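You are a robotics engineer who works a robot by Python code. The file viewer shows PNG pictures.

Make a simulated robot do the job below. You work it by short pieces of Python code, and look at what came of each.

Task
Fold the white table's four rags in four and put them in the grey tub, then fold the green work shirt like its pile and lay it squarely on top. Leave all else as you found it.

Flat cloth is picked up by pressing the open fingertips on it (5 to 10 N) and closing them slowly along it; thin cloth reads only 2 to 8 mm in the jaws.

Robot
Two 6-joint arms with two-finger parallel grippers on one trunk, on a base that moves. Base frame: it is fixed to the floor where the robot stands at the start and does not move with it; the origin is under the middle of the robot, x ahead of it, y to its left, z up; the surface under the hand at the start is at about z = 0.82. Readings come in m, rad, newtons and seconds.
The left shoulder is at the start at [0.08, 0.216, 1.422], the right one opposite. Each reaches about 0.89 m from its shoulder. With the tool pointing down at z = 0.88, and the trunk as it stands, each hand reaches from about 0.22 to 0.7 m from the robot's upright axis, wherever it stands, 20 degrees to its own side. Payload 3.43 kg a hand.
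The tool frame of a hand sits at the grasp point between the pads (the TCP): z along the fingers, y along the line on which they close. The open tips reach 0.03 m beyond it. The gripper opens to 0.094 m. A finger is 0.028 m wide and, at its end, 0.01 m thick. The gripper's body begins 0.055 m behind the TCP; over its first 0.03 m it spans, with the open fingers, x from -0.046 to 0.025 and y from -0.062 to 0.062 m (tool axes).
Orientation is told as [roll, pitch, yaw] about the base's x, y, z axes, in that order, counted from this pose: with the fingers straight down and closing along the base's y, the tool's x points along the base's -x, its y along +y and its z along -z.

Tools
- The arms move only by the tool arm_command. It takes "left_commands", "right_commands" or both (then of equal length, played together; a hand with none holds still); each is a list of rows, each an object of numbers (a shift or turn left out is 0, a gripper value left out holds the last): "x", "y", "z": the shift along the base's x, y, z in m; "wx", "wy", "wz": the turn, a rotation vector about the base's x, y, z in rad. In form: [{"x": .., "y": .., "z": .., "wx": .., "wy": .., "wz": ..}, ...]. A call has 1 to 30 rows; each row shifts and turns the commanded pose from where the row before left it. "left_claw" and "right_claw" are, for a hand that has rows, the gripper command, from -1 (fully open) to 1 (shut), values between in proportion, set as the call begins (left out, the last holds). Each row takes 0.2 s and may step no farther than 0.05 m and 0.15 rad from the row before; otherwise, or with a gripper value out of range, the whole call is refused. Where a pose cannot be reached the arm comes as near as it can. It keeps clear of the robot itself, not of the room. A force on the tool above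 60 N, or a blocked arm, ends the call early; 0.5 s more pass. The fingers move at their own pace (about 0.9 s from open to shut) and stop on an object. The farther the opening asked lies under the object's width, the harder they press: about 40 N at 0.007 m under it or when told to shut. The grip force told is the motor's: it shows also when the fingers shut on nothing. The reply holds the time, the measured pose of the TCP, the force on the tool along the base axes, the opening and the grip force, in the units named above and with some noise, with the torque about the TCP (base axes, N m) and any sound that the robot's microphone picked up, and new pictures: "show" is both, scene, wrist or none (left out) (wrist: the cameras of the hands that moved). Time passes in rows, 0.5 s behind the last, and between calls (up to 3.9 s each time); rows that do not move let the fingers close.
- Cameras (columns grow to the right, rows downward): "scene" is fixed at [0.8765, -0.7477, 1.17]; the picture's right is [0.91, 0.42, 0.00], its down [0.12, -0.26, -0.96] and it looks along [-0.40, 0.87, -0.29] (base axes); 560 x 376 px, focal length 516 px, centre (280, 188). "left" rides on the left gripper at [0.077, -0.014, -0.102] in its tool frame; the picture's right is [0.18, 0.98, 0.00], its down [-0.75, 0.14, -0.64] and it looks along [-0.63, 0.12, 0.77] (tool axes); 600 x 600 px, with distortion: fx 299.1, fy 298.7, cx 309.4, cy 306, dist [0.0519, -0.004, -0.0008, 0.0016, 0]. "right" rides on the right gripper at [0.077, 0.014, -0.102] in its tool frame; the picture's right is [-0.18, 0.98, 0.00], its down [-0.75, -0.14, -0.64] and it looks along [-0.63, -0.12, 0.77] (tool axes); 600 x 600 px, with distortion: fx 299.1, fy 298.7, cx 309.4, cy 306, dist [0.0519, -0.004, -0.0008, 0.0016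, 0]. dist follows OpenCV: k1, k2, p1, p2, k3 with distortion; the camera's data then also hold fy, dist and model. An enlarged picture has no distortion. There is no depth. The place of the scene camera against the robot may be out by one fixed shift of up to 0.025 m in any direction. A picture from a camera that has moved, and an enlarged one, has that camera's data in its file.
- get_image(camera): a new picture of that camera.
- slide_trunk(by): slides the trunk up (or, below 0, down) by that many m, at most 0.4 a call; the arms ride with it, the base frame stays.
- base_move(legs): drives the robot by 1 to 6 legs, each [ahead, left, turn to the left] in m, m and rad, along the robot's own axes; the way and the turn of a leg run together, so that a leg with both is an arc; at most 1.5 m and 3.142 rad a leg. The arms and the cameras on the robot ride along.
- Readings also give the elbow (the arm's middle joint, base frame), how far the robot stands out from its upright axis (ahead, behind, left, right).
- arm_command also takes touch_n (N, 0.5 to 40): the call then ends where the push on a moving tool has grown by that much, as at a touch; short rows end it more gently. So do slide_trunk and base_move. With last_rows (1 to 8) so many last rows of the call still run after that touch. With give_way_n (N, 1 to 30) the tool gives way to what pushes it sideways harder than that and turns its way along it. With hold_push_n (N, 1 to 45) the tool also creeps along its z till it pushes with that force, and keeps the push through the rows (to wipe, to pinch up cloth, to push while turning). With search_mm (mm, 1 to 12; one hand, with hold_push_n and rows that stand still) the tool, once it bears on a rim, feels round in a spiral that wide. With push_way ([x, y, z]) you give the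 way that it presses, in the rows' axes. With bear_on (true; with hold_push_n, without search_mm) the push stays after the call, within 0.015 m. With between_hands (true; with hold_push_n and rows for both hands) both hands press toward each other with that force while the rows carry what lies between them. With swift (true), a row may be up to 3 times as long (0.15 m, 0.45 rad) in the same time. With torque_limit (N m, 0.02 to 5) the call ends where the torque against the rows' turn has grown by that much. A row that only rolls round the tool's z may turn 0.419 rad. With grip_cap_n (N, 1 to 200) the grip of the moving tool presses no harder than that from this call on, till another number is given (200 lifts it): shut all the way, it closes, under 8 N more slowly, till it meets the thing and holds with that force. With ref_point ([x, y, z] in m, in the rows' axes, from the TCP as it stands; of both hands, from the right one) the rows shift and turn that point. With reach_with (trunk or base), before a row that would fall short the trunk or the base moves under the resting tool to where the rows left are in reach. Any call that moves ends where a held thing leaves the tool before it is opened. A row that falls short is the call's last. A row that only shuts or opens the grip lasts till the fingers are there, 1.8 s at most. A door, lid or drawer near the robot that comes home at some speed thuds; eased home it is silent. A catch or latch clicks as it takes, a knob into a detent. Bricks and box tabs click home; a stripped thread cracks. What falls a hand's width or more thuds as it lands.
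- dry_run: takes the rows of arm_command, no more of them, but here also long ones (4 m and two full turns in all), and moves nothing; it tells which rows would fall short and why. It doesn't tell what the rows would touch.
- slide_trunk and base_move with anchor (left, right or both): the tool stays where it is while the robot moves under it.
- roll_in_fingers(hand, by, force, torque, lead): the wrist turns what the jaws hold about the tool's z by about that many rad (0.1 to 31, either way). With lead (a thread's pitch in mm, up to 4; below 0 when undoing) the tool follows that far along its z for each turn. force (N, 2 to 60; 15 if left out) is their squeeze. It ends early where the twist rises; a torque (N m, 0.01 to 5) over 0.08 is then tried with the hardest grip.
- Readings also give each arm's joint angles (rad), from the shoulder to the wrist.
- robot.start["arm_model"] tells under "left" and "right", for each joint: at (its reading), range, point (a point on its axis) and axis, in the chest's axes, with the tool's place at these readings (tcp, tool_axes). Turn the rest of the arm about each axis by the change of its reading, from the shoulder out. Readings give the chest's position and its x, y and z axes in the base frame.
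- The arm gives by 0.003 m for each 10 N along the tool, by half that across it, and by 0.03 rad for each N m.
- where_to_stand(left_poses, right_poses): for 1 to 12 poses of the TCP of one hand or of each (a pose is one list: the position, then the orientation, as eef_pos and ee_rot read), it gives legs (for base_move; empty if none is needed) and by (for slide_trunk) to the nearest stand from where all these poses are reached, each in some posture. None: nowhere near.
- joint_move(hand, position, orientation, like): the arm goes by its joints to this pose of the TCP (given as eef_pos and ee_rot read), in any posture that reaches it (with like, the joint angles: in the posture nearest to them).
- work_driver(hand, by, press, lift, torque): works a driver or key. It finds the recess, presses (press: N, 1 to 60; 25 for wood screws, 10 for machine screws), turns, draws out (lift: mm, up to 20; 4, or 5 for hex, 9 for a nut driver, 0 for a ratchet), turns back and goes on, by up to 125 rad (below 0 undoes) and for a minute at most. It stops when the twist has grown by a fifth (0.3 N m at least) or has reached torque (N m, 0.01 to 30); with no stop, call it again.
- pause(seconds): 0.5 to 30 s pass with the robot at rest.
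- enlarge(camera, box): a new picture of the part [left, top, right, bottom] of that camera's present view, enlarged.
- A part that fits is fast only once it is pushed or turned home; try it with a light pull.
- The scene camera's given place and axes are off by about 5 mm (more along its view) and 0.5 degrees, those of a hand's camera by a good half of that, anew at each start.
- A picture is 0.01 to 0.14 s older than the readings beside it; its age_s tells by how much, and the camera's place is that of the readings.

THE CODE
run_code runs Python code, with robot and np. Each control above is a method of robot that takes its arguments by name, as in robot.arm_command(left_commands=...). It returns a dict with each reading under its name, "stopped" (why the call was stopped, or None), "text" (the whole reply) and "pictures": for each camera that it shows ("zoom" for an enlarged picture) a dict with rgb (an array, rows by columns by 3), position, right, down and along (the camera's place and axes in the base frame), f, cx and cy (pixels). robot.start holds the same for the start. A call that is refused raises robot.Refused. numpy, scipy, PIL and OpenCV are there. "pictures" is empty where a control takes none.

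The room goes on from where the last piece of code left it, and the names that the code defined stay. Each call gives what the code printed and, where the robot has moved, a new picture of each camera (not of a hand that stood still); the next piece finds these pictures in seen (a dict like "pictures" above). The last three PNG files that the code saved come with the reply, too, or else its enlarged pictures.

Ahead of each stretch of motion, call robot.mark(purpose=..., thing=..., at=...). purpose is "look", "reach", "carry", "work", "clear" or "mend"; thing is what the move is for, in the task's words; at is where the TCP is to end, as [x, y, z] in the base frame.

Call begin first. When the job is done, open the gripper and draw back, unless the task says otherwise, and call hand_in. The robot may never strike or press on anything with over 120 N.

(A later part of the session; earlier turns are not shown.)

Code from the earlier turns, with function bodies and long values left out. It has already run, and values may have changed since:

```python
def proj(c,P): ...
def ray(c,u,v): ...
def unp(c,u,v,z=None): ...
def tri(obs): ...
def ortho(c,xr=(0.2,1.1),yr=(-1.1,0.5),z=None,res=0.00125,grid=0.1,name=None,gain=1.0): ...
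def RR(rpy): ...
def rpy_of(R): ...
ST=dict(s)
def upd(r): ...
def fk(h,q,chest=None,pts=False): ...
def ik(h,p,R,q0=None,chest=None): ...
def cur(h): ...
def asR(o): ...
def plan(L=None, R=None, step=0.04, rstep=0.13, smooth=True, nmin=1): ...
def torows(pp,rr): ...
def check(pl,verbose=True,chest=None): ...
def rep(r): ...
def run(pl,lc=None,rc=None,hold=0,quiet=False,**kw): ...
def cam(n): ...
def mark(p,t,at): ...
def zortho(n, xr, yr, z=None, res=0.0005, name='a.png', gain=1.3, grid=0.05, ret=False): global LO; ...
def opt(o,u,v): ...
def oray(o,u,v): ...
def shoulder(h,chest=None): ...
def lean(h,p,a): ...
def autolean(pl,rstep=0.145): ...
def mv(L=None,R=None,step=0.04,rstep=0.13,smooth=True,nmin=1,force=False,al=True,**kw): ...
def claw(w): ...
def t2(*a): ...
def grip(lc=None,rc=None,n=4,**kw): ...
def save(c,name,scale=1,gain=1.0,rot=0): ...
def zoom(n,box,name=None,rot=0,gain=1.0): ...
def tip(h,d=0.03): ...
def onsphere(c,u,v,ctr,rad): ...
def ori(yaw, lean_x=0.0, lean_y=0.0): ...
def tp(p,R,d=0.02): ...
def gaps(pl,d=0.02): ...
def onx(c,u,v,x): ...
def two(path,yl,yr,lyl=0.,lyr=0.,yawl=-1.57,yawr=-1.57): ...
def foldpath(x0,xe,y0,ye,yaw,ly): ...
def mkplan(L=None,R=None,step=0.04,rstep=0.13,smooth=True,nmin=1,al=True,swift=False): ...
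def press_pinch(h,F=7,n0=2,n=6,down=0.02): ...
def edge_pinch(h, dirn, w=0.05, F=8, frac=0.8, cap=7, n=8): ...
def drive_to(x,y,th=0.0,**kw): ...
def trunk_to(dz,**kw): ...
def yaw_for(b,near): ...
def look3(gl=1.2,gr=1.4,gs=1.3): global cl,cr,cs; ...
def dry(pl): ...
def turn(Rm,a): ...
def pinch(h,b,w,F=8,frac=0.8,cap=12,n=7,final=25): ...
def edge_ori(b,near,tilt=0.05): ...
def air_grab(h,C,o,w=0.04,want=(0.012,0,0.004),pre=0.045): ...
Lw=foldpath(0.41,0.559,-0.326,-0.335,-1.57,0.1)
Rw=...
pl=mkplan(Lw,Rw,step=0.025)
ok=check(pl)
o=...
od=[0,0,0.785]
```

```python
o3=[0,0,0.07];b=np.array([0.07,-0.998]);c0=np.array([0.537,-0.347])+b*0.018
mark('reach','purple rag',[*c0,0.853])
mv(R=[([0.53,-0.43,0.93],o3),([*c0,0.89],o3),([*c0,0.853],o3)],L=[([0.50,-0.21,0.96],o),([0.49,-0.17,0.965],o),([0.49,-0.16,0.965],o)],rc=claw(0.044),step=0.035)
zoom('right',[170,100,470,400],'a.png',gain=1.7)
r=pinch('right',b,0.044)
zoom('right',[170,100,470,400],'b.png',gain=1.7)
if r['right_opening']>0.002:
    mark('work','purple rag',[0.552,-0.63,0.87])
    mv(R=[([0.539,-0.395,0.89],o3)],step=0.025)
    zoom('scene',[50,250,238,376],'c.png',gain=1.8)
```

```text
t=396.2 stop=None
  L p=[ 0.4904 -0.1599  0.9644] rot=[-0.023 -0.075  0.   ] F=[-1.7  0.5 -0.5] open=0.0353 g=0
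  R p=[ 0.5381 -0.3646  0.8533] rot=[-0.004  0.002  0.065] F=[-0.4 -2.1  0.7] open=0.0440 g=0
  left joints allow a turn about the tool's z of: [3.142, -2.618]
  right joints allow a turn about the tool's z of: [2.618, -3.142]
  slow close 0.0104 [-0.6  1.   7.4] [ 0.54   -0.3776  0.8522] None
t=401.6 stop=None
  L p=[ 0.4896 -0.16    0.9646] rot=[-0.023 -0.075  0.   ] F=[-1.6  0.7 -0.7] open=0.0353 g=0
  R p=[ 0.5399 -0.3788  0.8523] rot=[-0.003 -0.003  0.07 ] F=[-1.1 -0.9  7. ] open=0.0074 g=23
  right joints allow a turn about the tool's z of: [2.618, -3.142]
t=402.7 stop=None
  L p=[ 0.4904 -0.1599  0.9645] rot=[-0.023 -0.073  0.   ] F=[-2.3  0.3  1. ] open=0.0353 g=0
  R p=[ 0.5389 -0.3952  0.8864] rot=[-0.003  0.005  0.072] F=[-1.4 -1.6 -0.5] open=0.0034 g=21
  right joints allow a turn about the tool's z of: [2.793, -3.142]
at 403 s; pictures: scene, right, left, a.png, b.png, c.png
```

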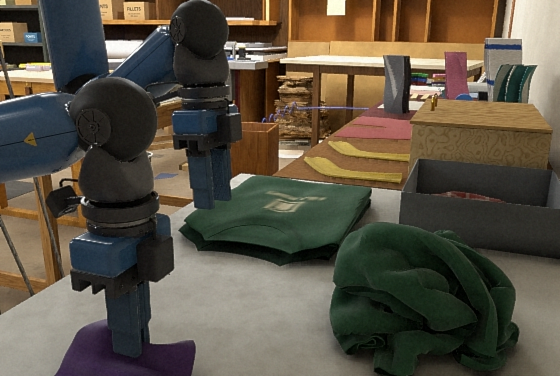

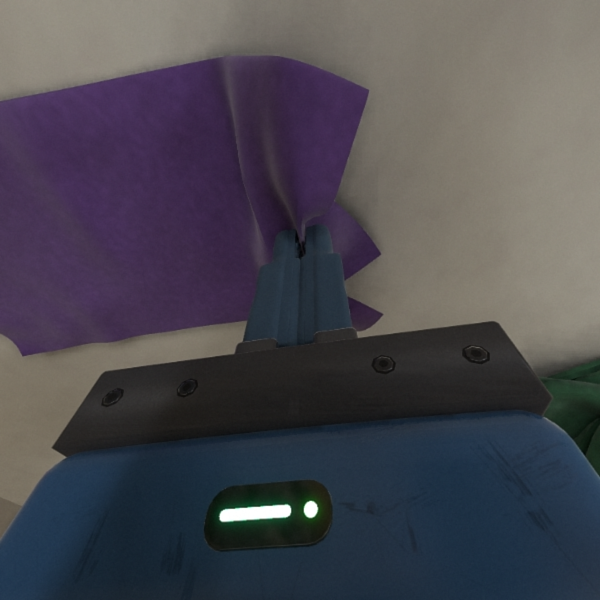

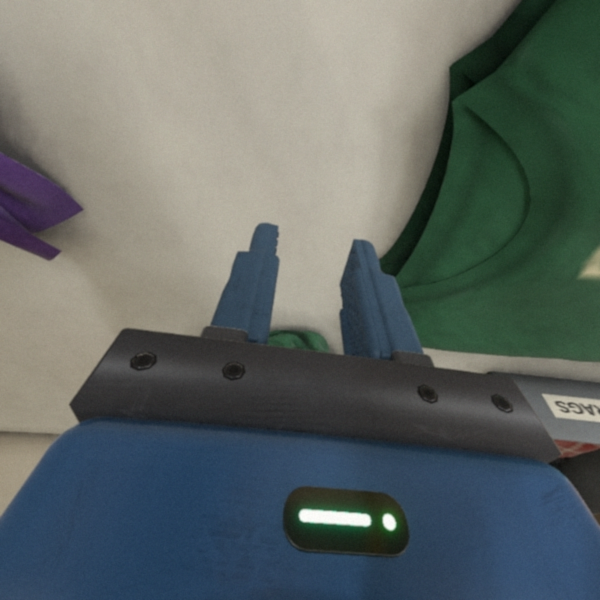

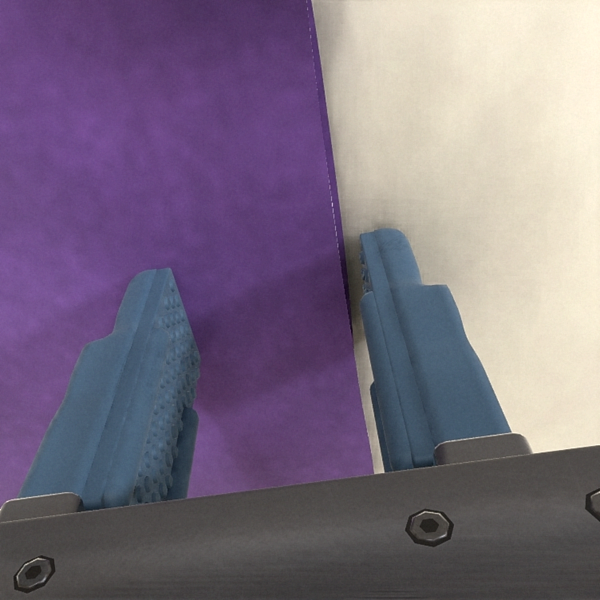

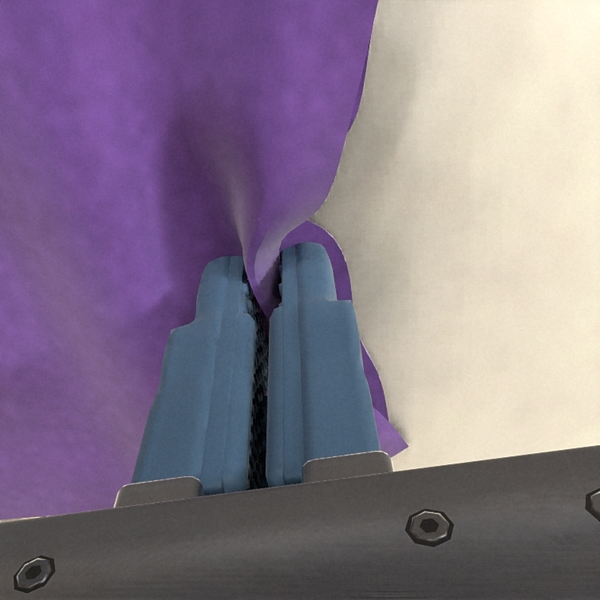

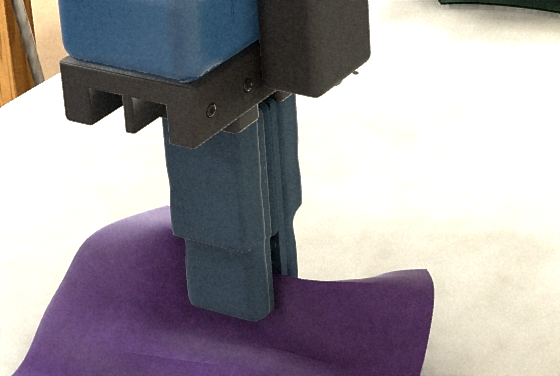

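```python
cl=cam('left');cr=cam('right')
for a in [(82,210),(60,252)]:
    for b_ in [(380,253),(382,315)]: print(a,b_,tri([(cl,*a),(cr,*b_)]))
zoom('left',[0,110,170,280],'a.png',gain=1.3);zoom('right',[270,170,430,330],'b.png',gain=1.8)
```

```text
(82, 210) (380, 253) (array([ 0.5644186 , -0.35113809,  0.81786792]), [0.0011589715002948927, 0.0011589715002949237])
(82, 210) (382, 315) (array([ 0.57575616, -0.3506602 ,  0.83591204]), [0.018744688164433528, 0.018744688164433497])
(60, 252) (380, 253) (array([ 0.56389785, -0.35213309,  0.85183078]), [0.018493458723446845, 0.018493458723446553])
(60, 252) (382, 315) (array([ 0.58572531, -0.35539351,  0.85312913]), [0.000587219074949984, 0.0005872190749500675])
at 403 s; pictures: a.png, b.png
```

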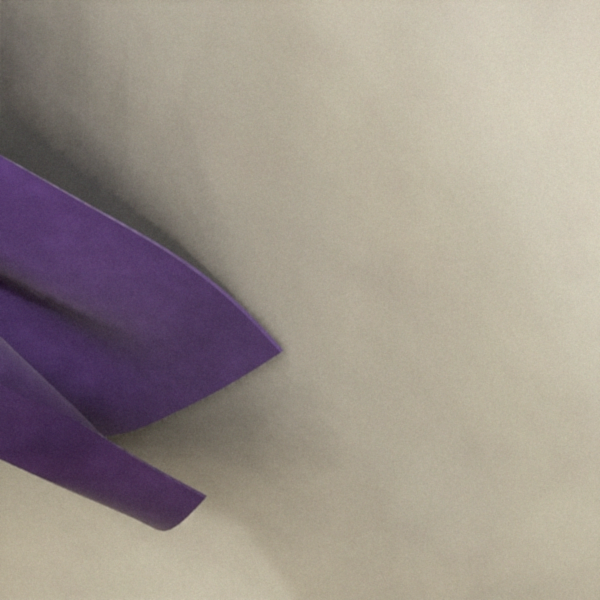

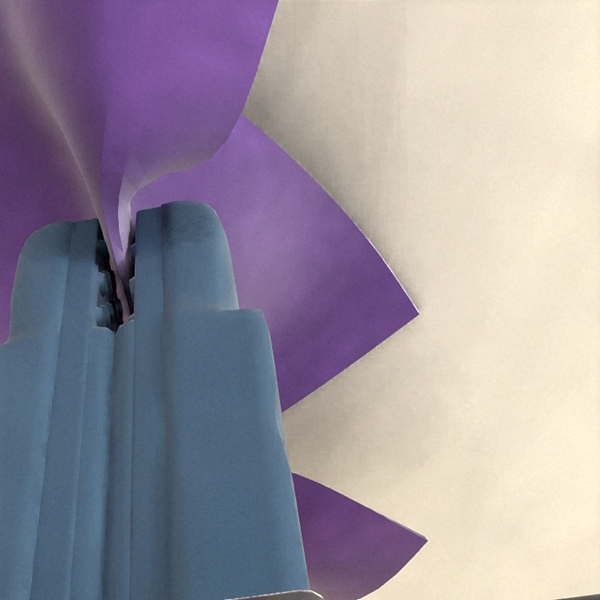

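```python
mark('mend','purple rag',[0.542,-0.362,0.856])
mv(R=[([0.543,-0.372,0.872],o3),([0.543,-0.362,0.857],o3)],step=0.015)
grip(rc=claw(0.03),n=2)
mv(R=[([0.542,-0.352,0.885],o3),([0.53,-0.36,0.935],o3)],rc=claw(0.056),step=0.025)
OR=zortho('right',(0.42,0.68),(-0.56,-0.26),name='b.png',gain=1.6)
OL=zortho('left',(0.42,0.68),(-0.50,-0.26),name='a.png',gain=1.3)
zoom('scene',[50,280,238,376],'c.png',gain=1.7)
```

```text
t=403.8 stop=None
  L p=[ 0.4902 -0.1599  0.9644] rot=[-0.023 -0.073  0.   ] F=[-1.1  0.3  0.7] open=0.0353 g=0
  R p=[ 0.5427 -0.3626  0.8572] rot=[0.007 0.    0.063] F=[-1.2 -0.7  0.4] open=0.0034 g=21
  right joints allow a turn about the tool's z of: [2.618, -3.142]
t=404.9 stop=None
  L p=[ 0.4901 -0.16    0.9645] rot=[-0.023 -0.073  0.   ] F=[-1.2  0.5  0.8] open=0.0353 g=0
  R p=[ 0.5429 -0.3626  0.857 ] rot=[0.007 0.    0.063] F=[-1.1 -0.5  0.2] open=0.0302 g=0
  right joints allow a turn about the tool's z of: [2.618, -3.142]
t=406.2 stop=None
  L p=[ 0.4902 -0.16    0.9644] rot=[-0.023 -0.073  0.   ] F=[-1.2  0.5  0.9] open=0.0353 g=0
  R p=[ 0.5296 -0.36    0.9342] rot=[ 0.    -0.004  0.072] F=[-0.9 -0.8  0.5] open=0.0563 g=0
  right joints allow a turn about the tool's z of: [2.618, -3.142]
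at 406 s; pictures: scene, right, b.png, a.png, c.png
```

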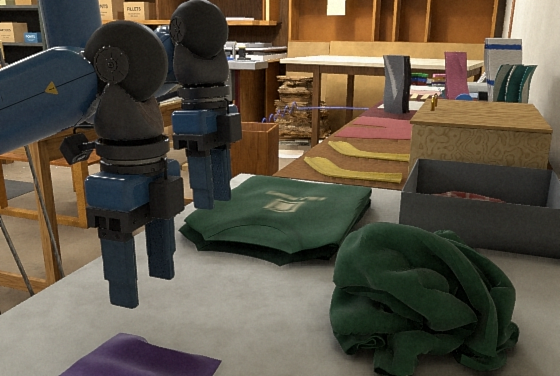

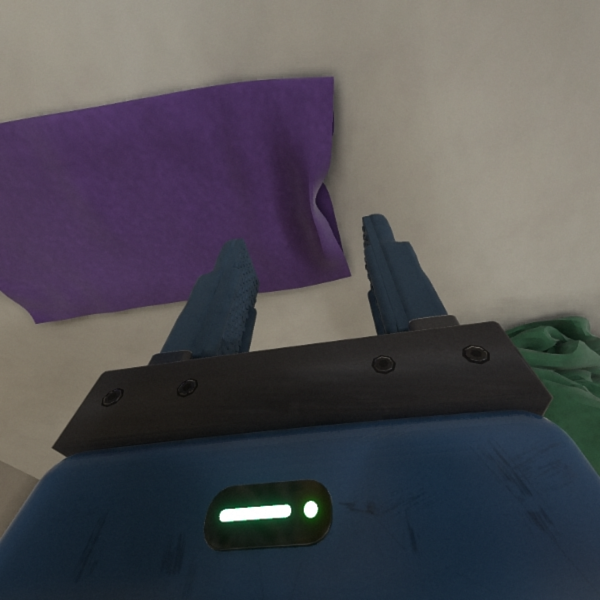

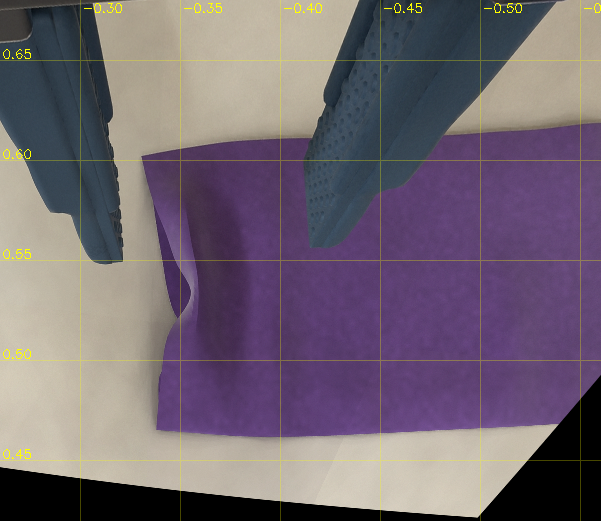

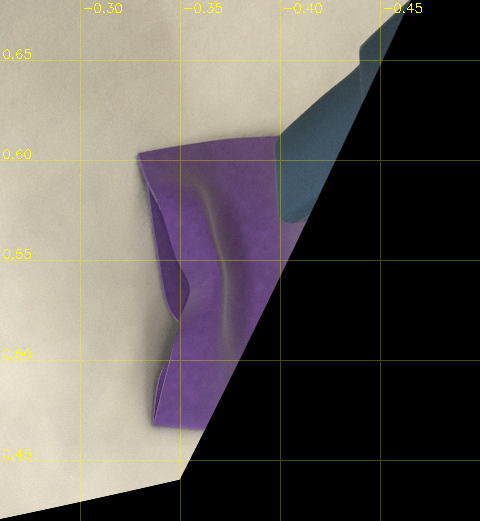

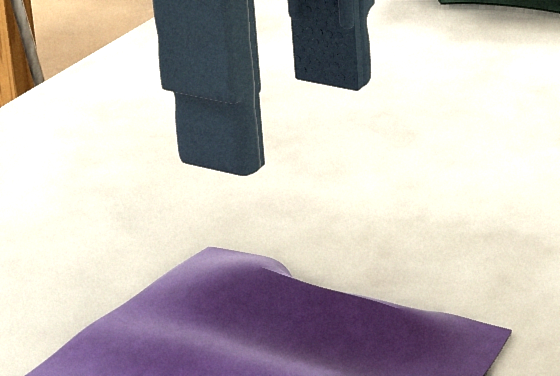

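```python
OR=zortho('right',(0.45,0.63),(-0.42,-0.30),name='b.png',gain=1.9,res=0.0002,grid=0.02)
OL=zortho('left',(0.45,0.63),(-0.42,-0.30),name='a.png',gain=1.5,res=0.0002,grid=0.02)
```

```text
at 406 s; pictures: b.png, a.png
```

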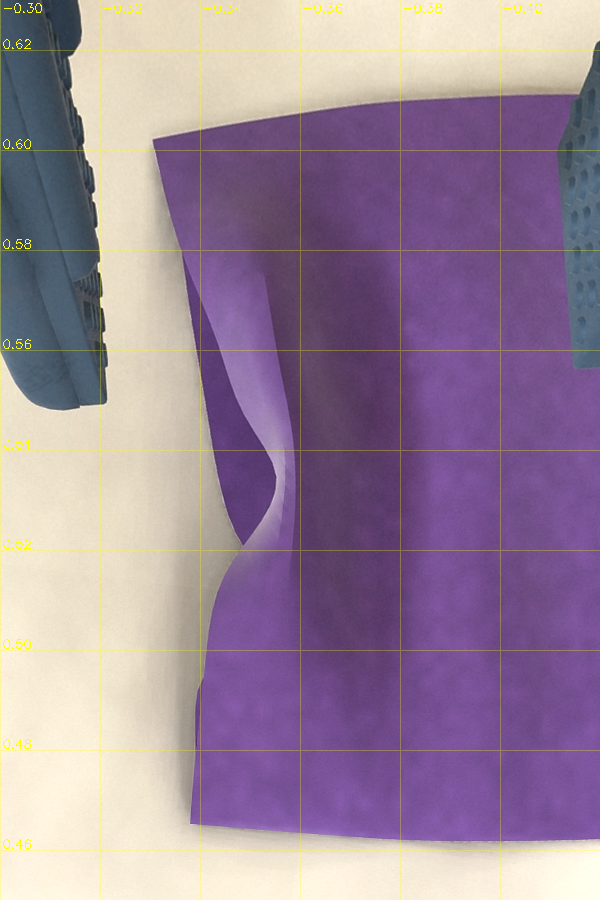

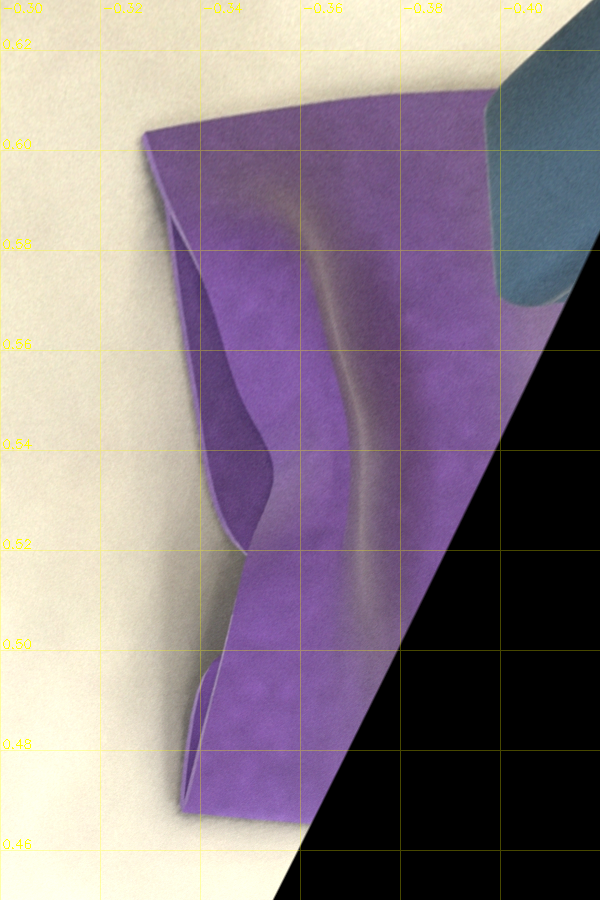

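```python
c0=np.array([0.546,-0.345])+b*0.029
mark('reach','purple rag',[*c0,0.853])
mv(R=[([*c0,0.885],o3),([*c0,0.853],o3)],rc=claw(0.058),step=0.025)
zoom('right',[170,100,470,400],'a.png',gain=1.7)
r=pinch('right',b,0.058,F=9,n=9)
zoom('right',[170,100,470,400],'b.png',gain=1.7)
if r['right_opening']>0.002:
    mark('work','purple rag',[0.555,-0.62,0.87])
    mv(R=[([0.548,-0.412,0.888],o3)],step=0.025)
    zoom('left',[0,110,170,280],'c.png',gain=1.3)
```

```text
t=407.5 stop=None
  L p=[ 0.4902 -0.1601  0.9644] rot=[-0.021 -0.073  0.   ] F=[-0.7  0.5  0.8] open=0.0353 g=0
  R p=[ 0.548  -0.3739  0.8532] rot=[0.    0.003 0.07 ] F=[-0.8 -0.2  0.5] open=0.0563 g=0
  right joints allow a turn about the tool's z of: [2.618, -3.142]
  slow close 0.0063 [-0.7  2.8  9.5] [ 0.55   -0.3928  0.8521] None
t=414.0 stop=None
  L p=[ 0.4893 -0.1597  0.9648] rot=[-0.023 -0.075  0.   ] F=[-1.   1.9  1.3] open=0.0353 g=0
  R p=[ 0.5502 -0.3928  0.8521] rot=[-0.005  0.002  0.072] F=[-1.9  1.8  9.2] open=0.0062 g=23
  right joints allow a turn about the tool's z of: [2.793, -3.142]
t=415.1 stop=None
  L p=[ 0.4903 -0.1598  0.9646] rot=[-0.023 -0.073  0.   ] F=[-1.7  1.8 -0.3] open=0.0353 g=0
  R p=[ 0.5468 -0.4133  0.8838] rot=[0.002 0.005 0.073] F=[-1.1 -1.1  1. ] open=0.0062 g=23
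  right joints allow a turn about the tool's z of: [2.793, -3.142]
at 415 s; pictures: scene, right, a.png, b.png, c.png
```

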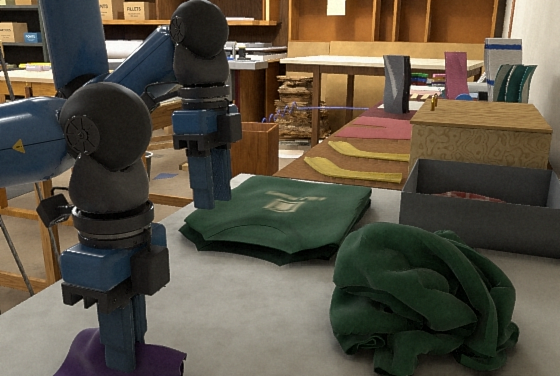

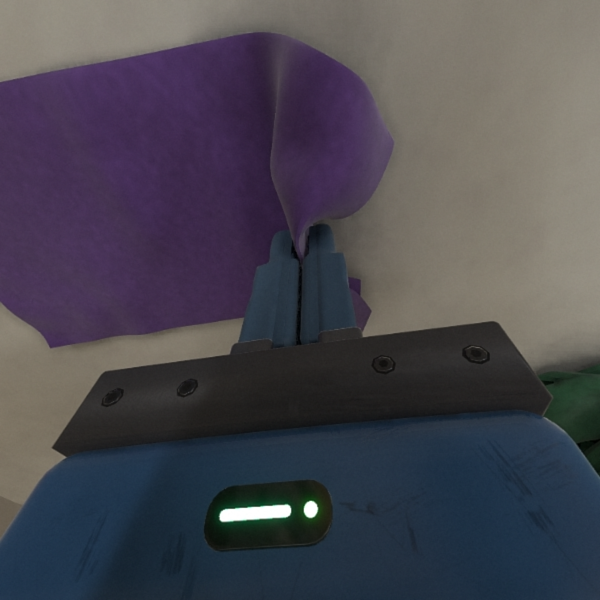

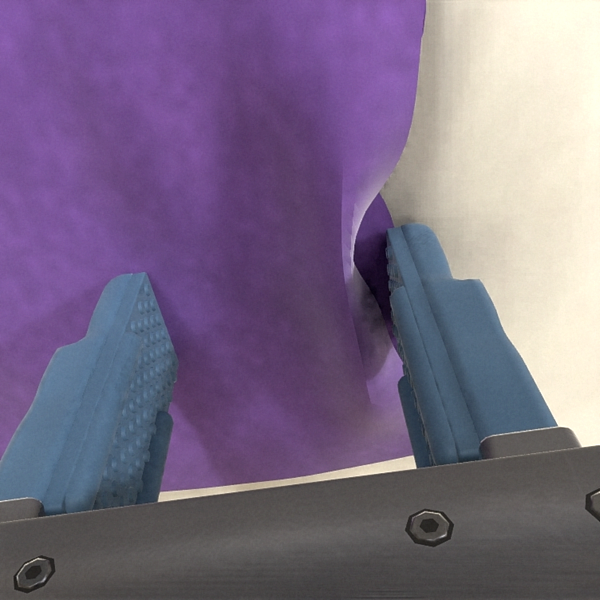

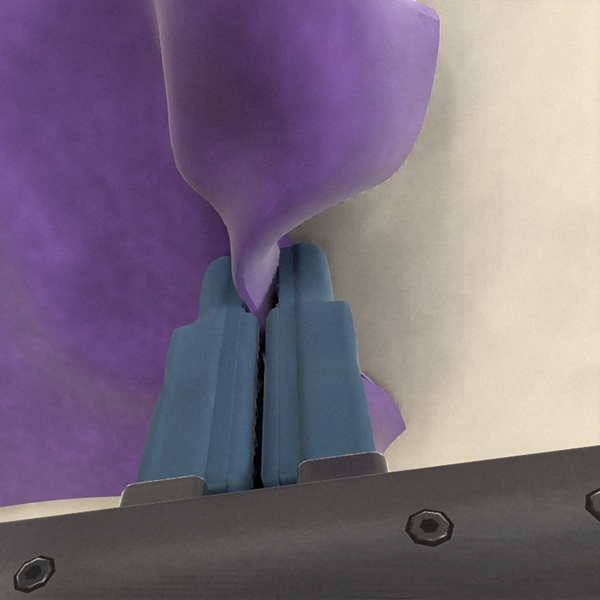

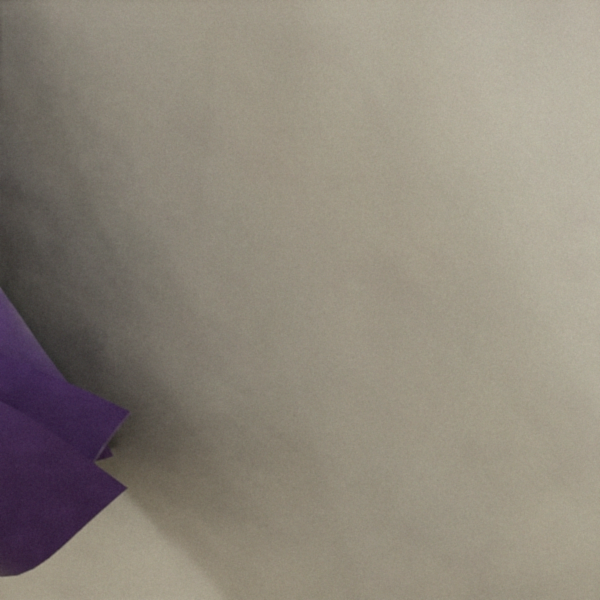

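```python
mv(R=[tp([0.551,-0.445,0.895],ori(0.07,0,0.1),0.03),tp([0.555,-0.50,0.908],ori(0.07,0,0.35),0.03),tp([0.559,-0.56,0.885],ori(0.07,0,0.6),0.03),tp([0.561,-0.597,0.847],ori(0.07,0,0.8),0.03)],step=0.025)
zoom('right',[100,30,500,430],'a.png',gain=1.7)
grip(rc=claw(0.03),n=3)
zoom('right',[100,30,500,430],'b.png',gain=1.7)
```

```text
t=421.6 stop=None
  L p=[ 0.4903 -0.1606  0.9644] rot=[-0.021 -0.073  0.   ] F=[-2.3  1.8  1. ] open=0.0353 g=0
  R p=[ 0.5613 -0.6196  0.8682] rot=[ 0.798 -0.047  0.044] F=[-1.6 -0.7  1.1] open=0.0062 g=23
  right joints allow a turn about the tool's z of: [3.491, -2.269]
t=423.1 stop=None
  L p=[ 0.4901 -0.16    0.9644] rot=[-0.023 -0.073  0.   ] F=[-3.   1.8  1.3] open=0.0353 g=0
  R p=[ 0.5612 -0.6188  0.8684] rot=[ 0.794 -0.047  0.044] F=[-1.4 -1.1  0.6] open=0.0301 g=0
  right joints allow a turn about the tool's z of: [3.491, -2.269]
at 423 s; pictures: scene, right, a.png, b.png
```

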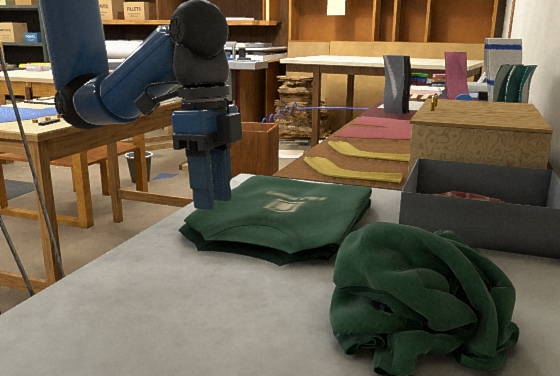

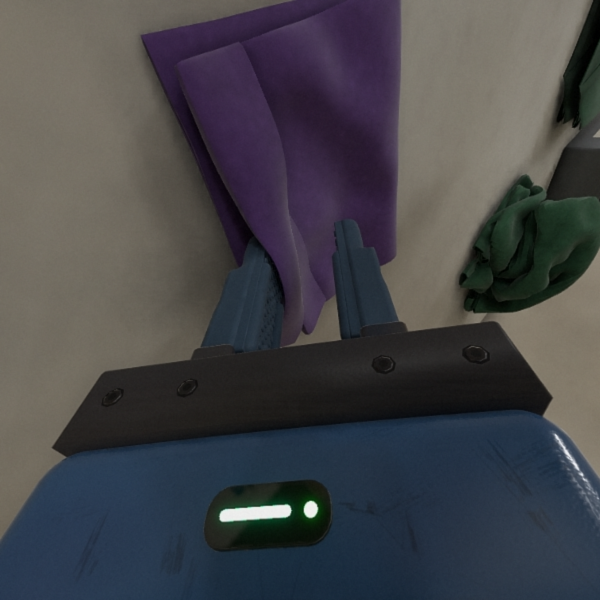

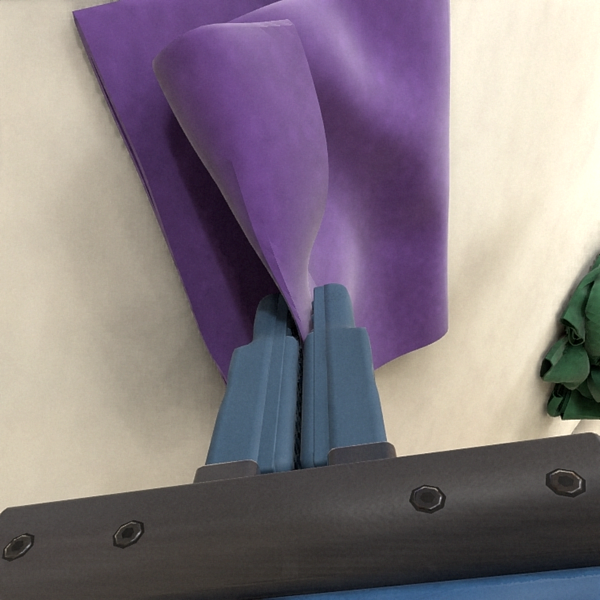

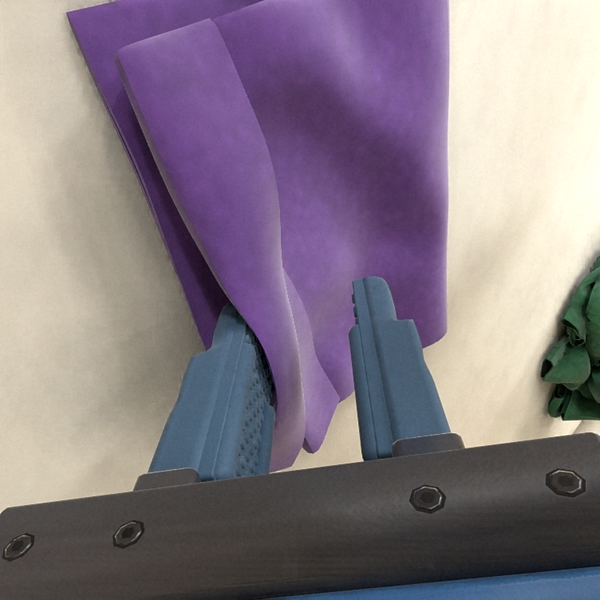

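```python
mark('work','purple rag',[0.55,-0.69,0.865])
mv(R=[([0.558,-0.632,0.866],ori(0.07,0,0.45)),([0.553,-0.66,0.864],ori(0.07,0,0.2)),([0.55,-0.69,0.864],ori(0.07,0,0.05)),([0.545,-0.695,0.895],o3),([0.53,-0.65,0.95],o3)],step=0.02)
OR=zortho('right',(0.43,0.69),(-0.74,-0.44),name='b.png',gain=1.6)
```

```text
t=426.0 stop=None
  L p=[ 0.4902 -0.1603  0.9644] rot=[-0.021 -0.073  0.   ] F=[-2.   1.1  0.9] open=0.0353 g=0
  R p=[ 0.5295 -0.6502  0.9499] rot=[0.005 0.    0.072] F=[-1.2 -2.   0.1] open=0.0301 g=0
  right joints allow a turn about the tool's z of: [3.316, -2.443]
at 426 s; pictures: scene, right, b.png
```

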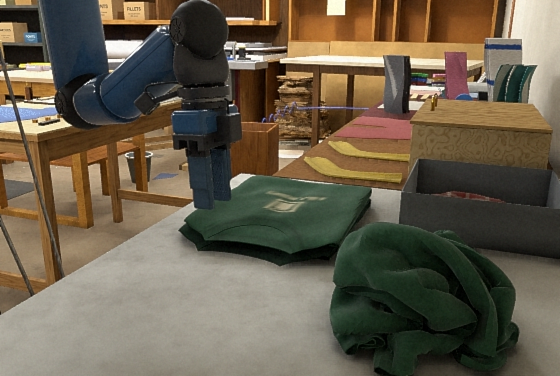

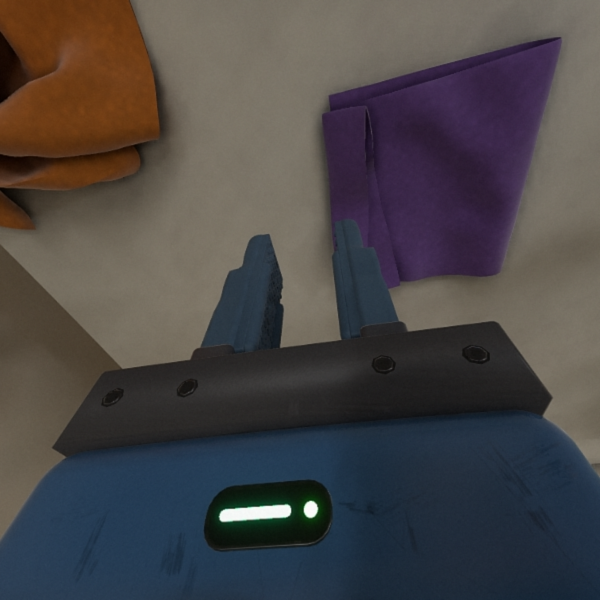

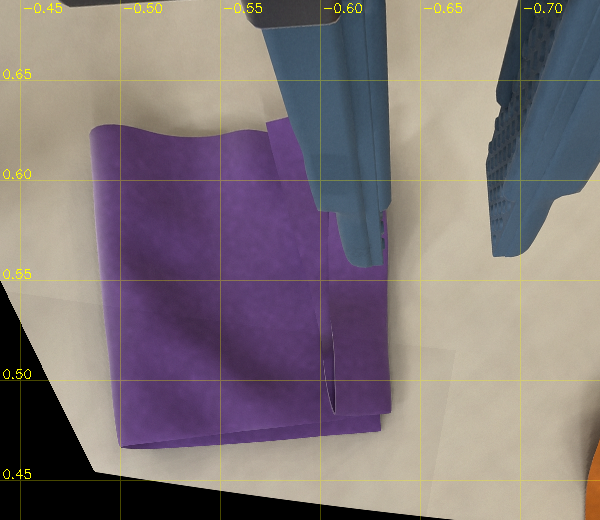

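```python
ob=[0,0,-1.5]
mark('mend','purple rag',[0.563,-0.69,0.87])
mv(R=[([0.555,-0.56,0.90],[0,0,-1.1]),([0.556,-0.548,0.8555],ob)],rc=claw(0.07),step=0.03,rstep=0.145)
mv(R=[([0.559,-0.605,0.8555],ob),([0.561,-0.64,0.868],ob),([0.563,-0.685,0.872],ob),([0.555,-0.70,0.91],[0,0,-1.1]),([0.535,-0.665,0.945],o3)],step=0.02,rstep=0.145)
OR=zortho('right',(0.43,0.69),(-0.76,-0.46),name='b.png',gain=1.6)
```

```text
t=428.7 stop=None
  L p=[ 0.49   -0.1599  0.9645] rot=[-0.023 -0.073  0.   ] F=[-2.1  1.2  0.7] open=0.0353 g=0
  R p=[ 0.5567 -0.5472  0.856 ] rot=[-0.003 -0.003 -1.506] F=[-2.  -0.9  2.4] open=0.0701 g=0
  right joints allow a turn about the tool's z of: [1.571, -4.363]
t=432.7 stop=None
  L p=[ 0.49   -0.1599  0.9645] rot=[-0.023 -0.073  0.   ] F=[-2.   1.1  1. ] open=0.0353 g=0
  R p=[ 0.5345 -0.6652  0.9445] rot=[ 0.003 -0.002  0.073] F=[-0.6 -1.5  0.2] open=0.0701 g=0
  right joints allow a turn about the tool's z of: [3.491, -2.443]
at 433 s; pictures: scene, right, b.png
```

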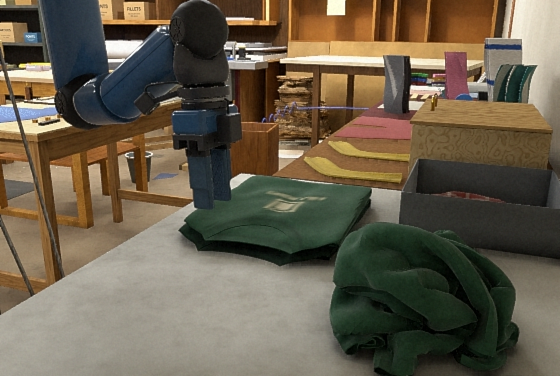

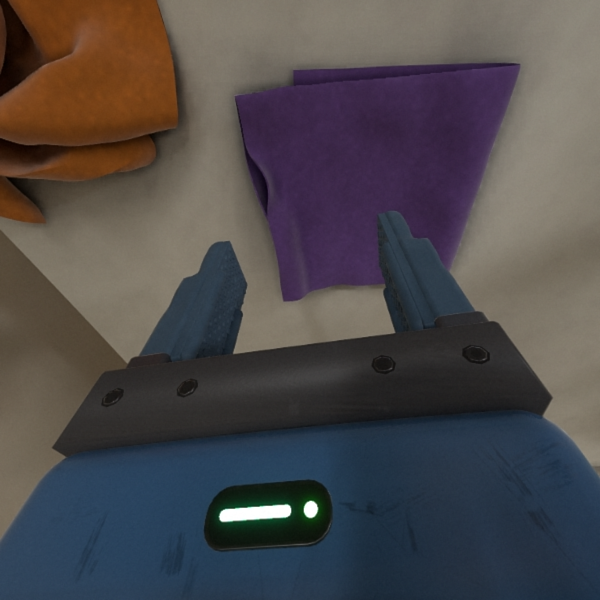

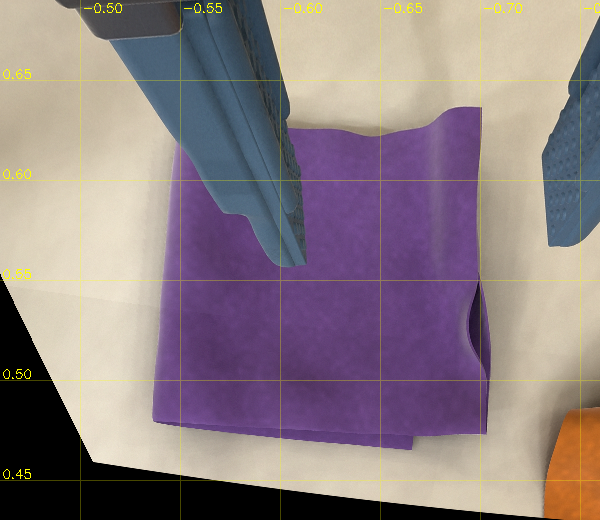

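```python
b=np.array([0.0,1.0]);c0=np.array([0.535,-0.70])+b*0.026
mark('mend','purple rag',[*c0,0.853])
mv(R=[([*c0,0.885],o),([*c0,0.8535],o)],rc=claw(0.052),step=0.025)
zoom('right',[170,100,470,400],'a.png',gain=1.7)
r=pinch('right',b,0.052,F=9,n=8,frac=0.3)
if r['right_opening']>0.002:
    mv(R=[([0.537,-0.655,0.875],o),([0.539,-0.62,0.91],o)],step=0.022)
zoom('right',[100,30,560,430],'b.png',gain=1.7)
```

```text
t=433.9 stop=None
  L p=[ 0.49   -0.16    0.9646] rot=[-0.023 -0.073  0.   ] F=[-1.7  1.1  1. ] open=0.0353 g=0
  R p=[ 0.5354 -0.6744  0.8543] rot=[ 0.     0.002 -0.003] F=[-1.7 -0.5  4.6] open=0.0521 g=0
  right joints allow a turn about the tool's z of: [3.316, -2.443]
  slow close 0.0132 [-0.5 -4.  10.4] [ 0.5354 -0.6687  0.8538] None
t=439.9 stop=None
  L p=[ 0.4891 -0.1596  0.9648] rot=[-0.023 -0.075  0.   ] F=[-2.1  1.8  0.9] open=0.0353 g=0
  R p=[ 0.5357 -0.6688  0.8539] rot=[-0.002  0.     0.002] F=[-1.8 -3.3 11.2] open=0.0113 g=23
  right joints allow a turn about the tool's z of: [3.316, -2.443]
t=441.2 stop=None
  L p=[ 0.4901 -0.1598  0.9647] rot=[-0.023 -0.073  0.   ] F=[-1.5 -0.6  2.2] open=0.0353 g=0
  R p=[ 0.5384 -0.6182  0.9049] rot=[-0.002  0.002 -0.005] F=[-1.4 -1.2  0.4] open=0.0101 g=22
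  right joints allow a turn about the tool's z of: [3.316, -2.618]
at 441 s; pictures: scene, right, a.png, b.png
```

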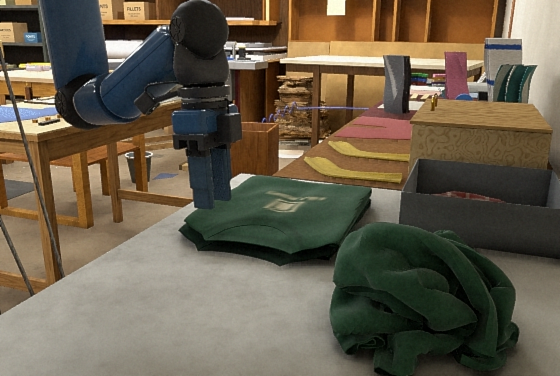

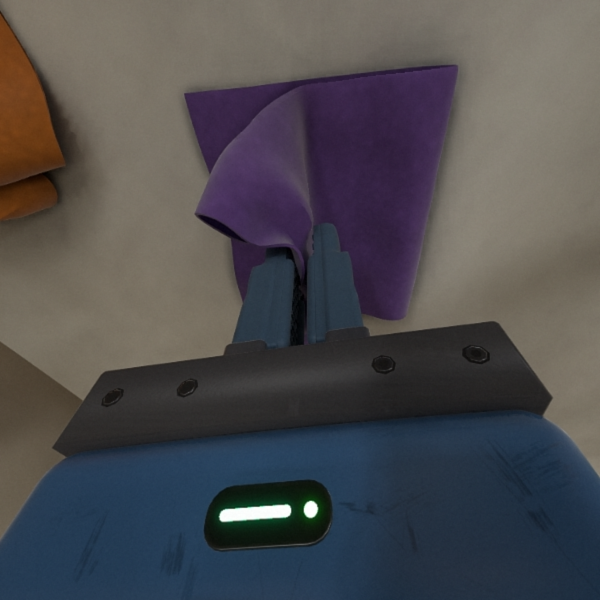

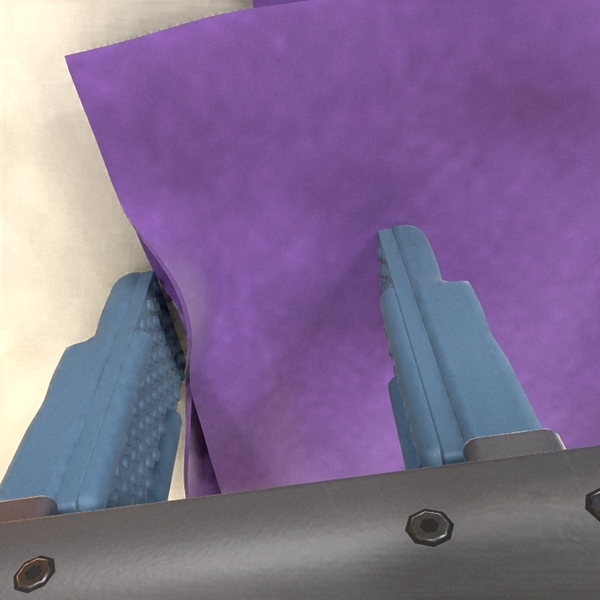

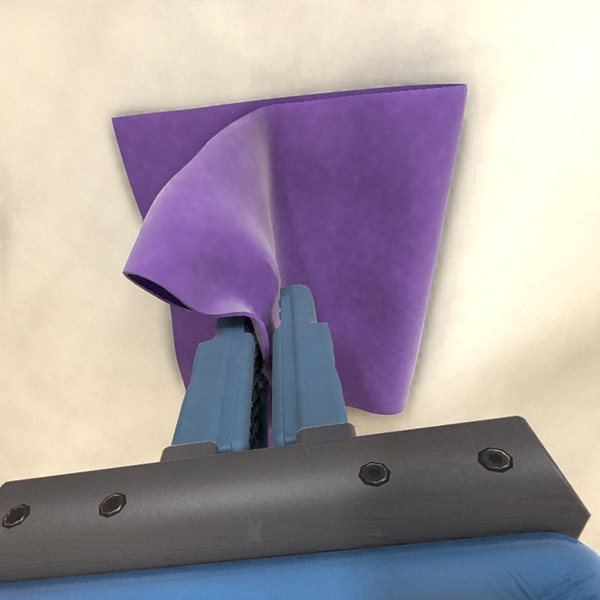

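```python
import inspect
print(cur('right'), cur('left'))
print({k:(v if not isinstance(v,(dict,str)) else '..') for k,v in ST.items()})
look3()
```

```text
(array([ 0.5384, -0.6182,  0.9049]), array([[-0.9999855 ,  0.00499597, -0.00200997],
       [ 0.00499997,  0.99998552, -0.00198997],
       [ 0.002     , -0.00199999, -0.999996  ]])) (array([ 0.4901, -0.1598,  0.9647]), array([[-0.99733668,  0.00167736,  0.07291589],
       [ 0.        ,  0.99973551, -0.02299797],
       [-0.07293518, -0.02293672, -0.9970729 ]]))
{'stopped': None, 'text': '..', 'clock': 441.2, 'left_eef_pos': [0.4901, -0.1598, 0.9647], 'left_ee_rot': [-0.023, -0.073, 0.0], 'left_ft_force': [-1.5, -0.6, 2.2], 'left_ft_torque': [0.16, -0.25, 0.15], 'left_opening': 0.0353, 'left_grasp_force': 0.1, 'left_joint angles': [-0.264, -0.007, 0.0, 2.075, 0.002, -1.991, 0.271], 'left_elbow': [0.189, -0.076, 1.05], 'right_eef_pos': [0.5384, -0.6182, 0.9049], 'right_ee_rot': [-0.002, 0.002, -0.005], 'right_ft_force': [-1.4, -1.2, 0.4], 'right_ft_torque': [0.15, -0.08, -0.02], 'right_opening': 0.0101, 'right_grasp_force': 21.7, 'right_joint angles': [0.295, 0.145, 0.0, 1.702, -0.002, -1.848, -0.297], 'right_elbow': [0.237, -0.524, 1.059], 'trunk travel left (down, up)': [-0.744, 0.096], 'robot x, y, heading': [0.0738, -0.2833, -0.009], 'stands out': [0.52, 0.39, 0.38, 0.38], 'chest position': [0.0742, -0.2817, 1.4125], 'chest axes': [[1.0, -0.0068, -0.0002], [0.0068, 1.0, -0.0001], [0.0002, 0.0001, 1.0]], 'pictures': '..', 'arm_model': '..', "right joints allow a turn about the tool's z of": [3.316, -2.618], 'left_mean force': [-2.16, 1.71, 0.85], 'right_mean force': [-1.5, -3.67, 10.81], "left joints allow a turn about the tool's z of": [3.142, -2.618], 'stopped in row 5 (left hand)': '..'}
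at 442 s; pictures: a.png, b.png, c.png
```

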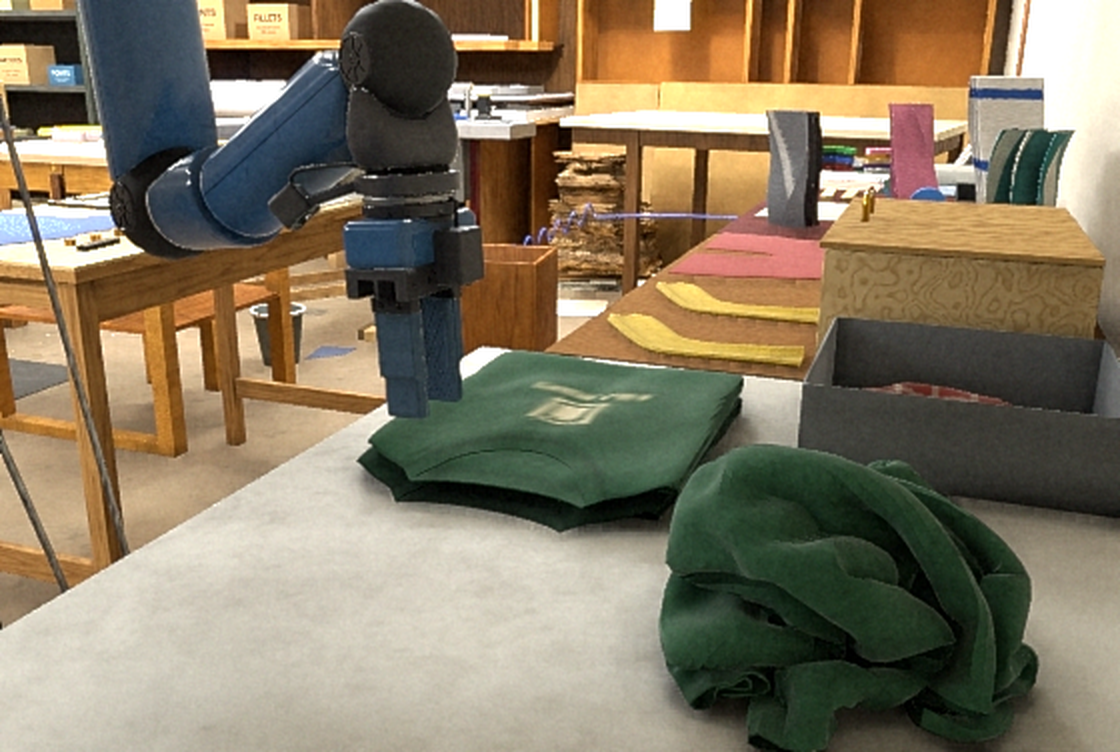

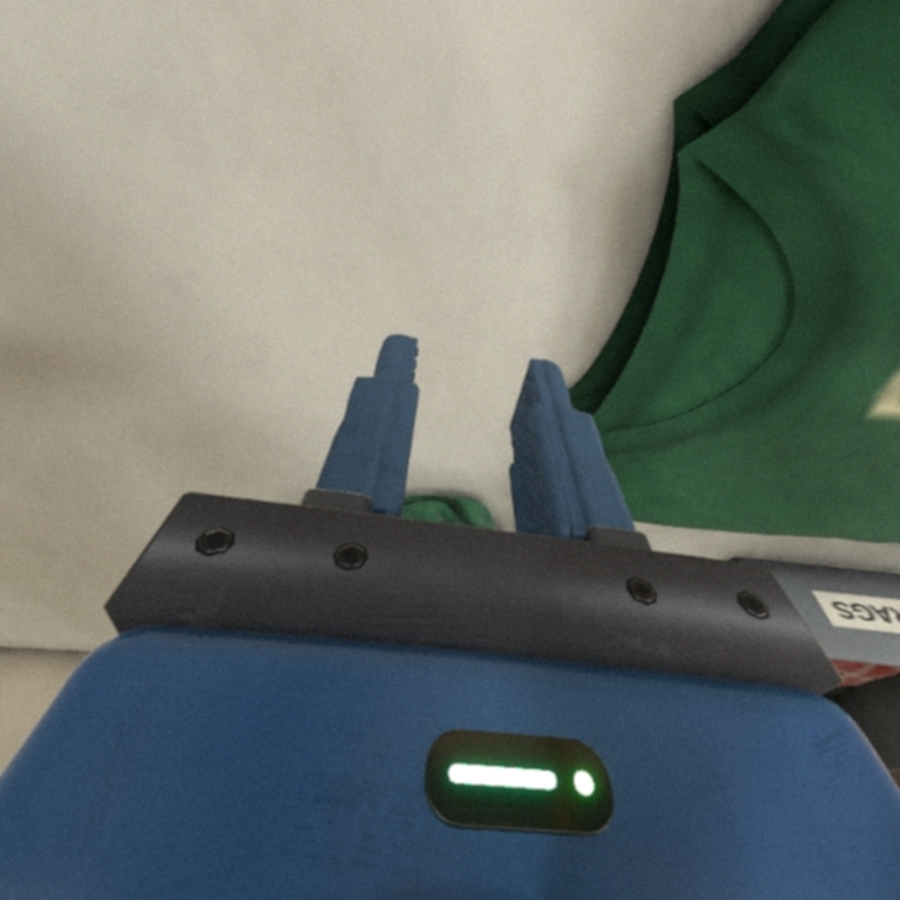

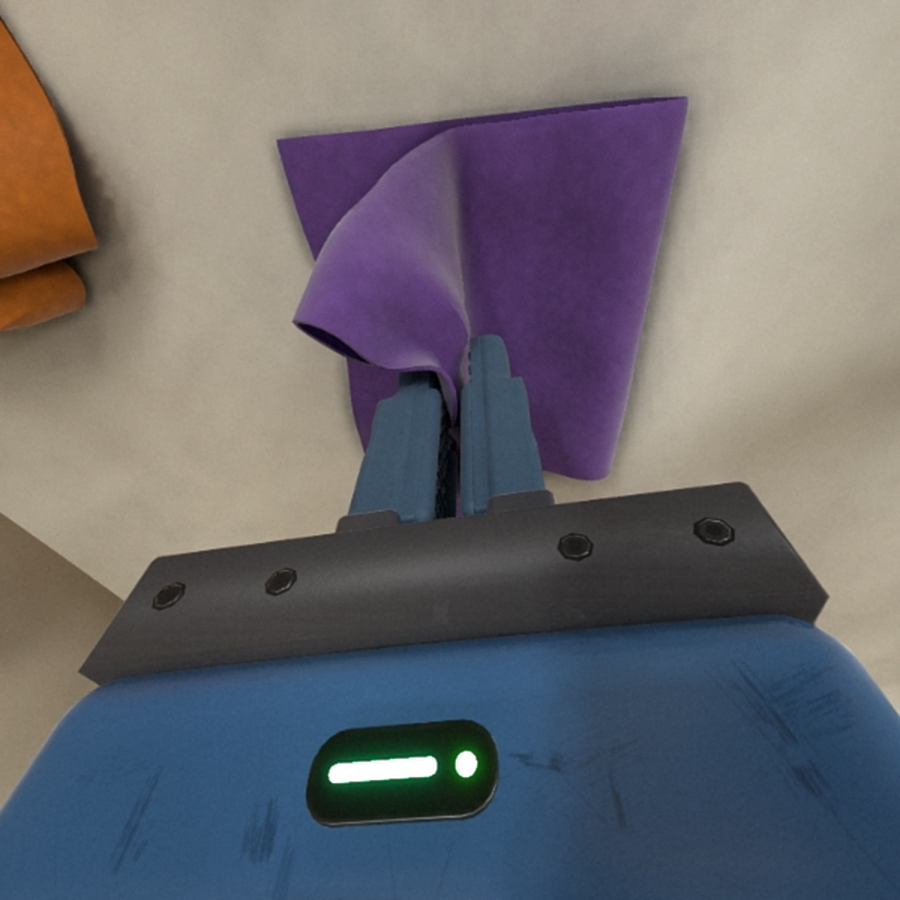

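```python
mark('mend','purple rag',[0.538,-0.64,0.865])
W=[tp([0.537,-0.572,0.915],ori(-0.05,0,0.0),0.03),tp([0.537,-0.528,0.921],ori(-0.05,0,0.0),0.03),tp([0.537,-0.518,0.910],ori(-0.05,0,0.05),0.03)]
mv(R=W,step=0.02)
```

```text
t=443.4 stop=None
  L p=[ 0.4904 -0.1602  0.9645] rot=[-0.021 -0.073  0.   ] F=[-0.4  0.1  0.9] open=0.0353 g=0
  R p=[ 0.5378 -0.5207  0.9396] rot=[ 0.054  0.007 -0.047] F=[-1.6 -1.   0.7] open=0.0101 g=22
  right joints allow a turn about the tool's z of: [2.967, -2.967]
at 443 s; pictures: scene, right
```

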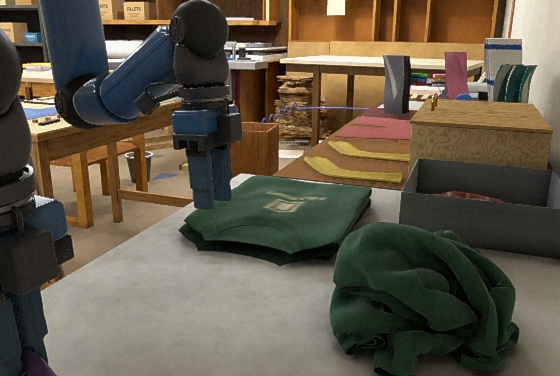

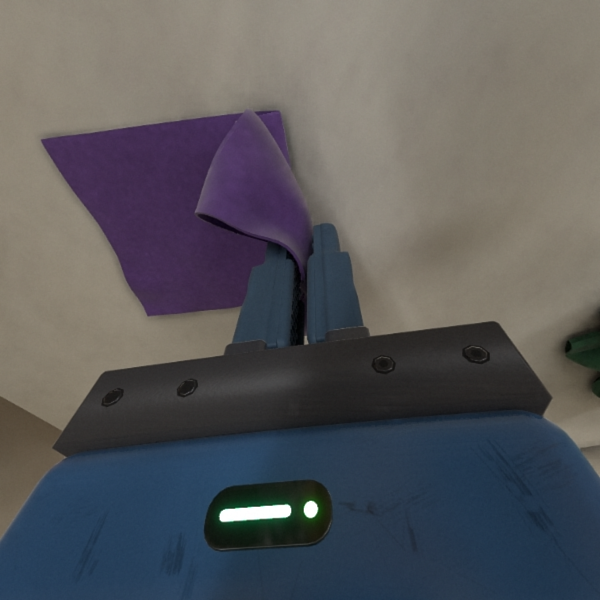

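```python
zortho('right',(0.42,0.68),(-0.72,-0.46),z=0.825,res=0.0004,name='a.png',gain=1.7,grid=0.02);
zoom('right',[170,90,370,330],'b.png',gain=1.6);
```

```text
at 444 s; pictures: a.png, b.png
```

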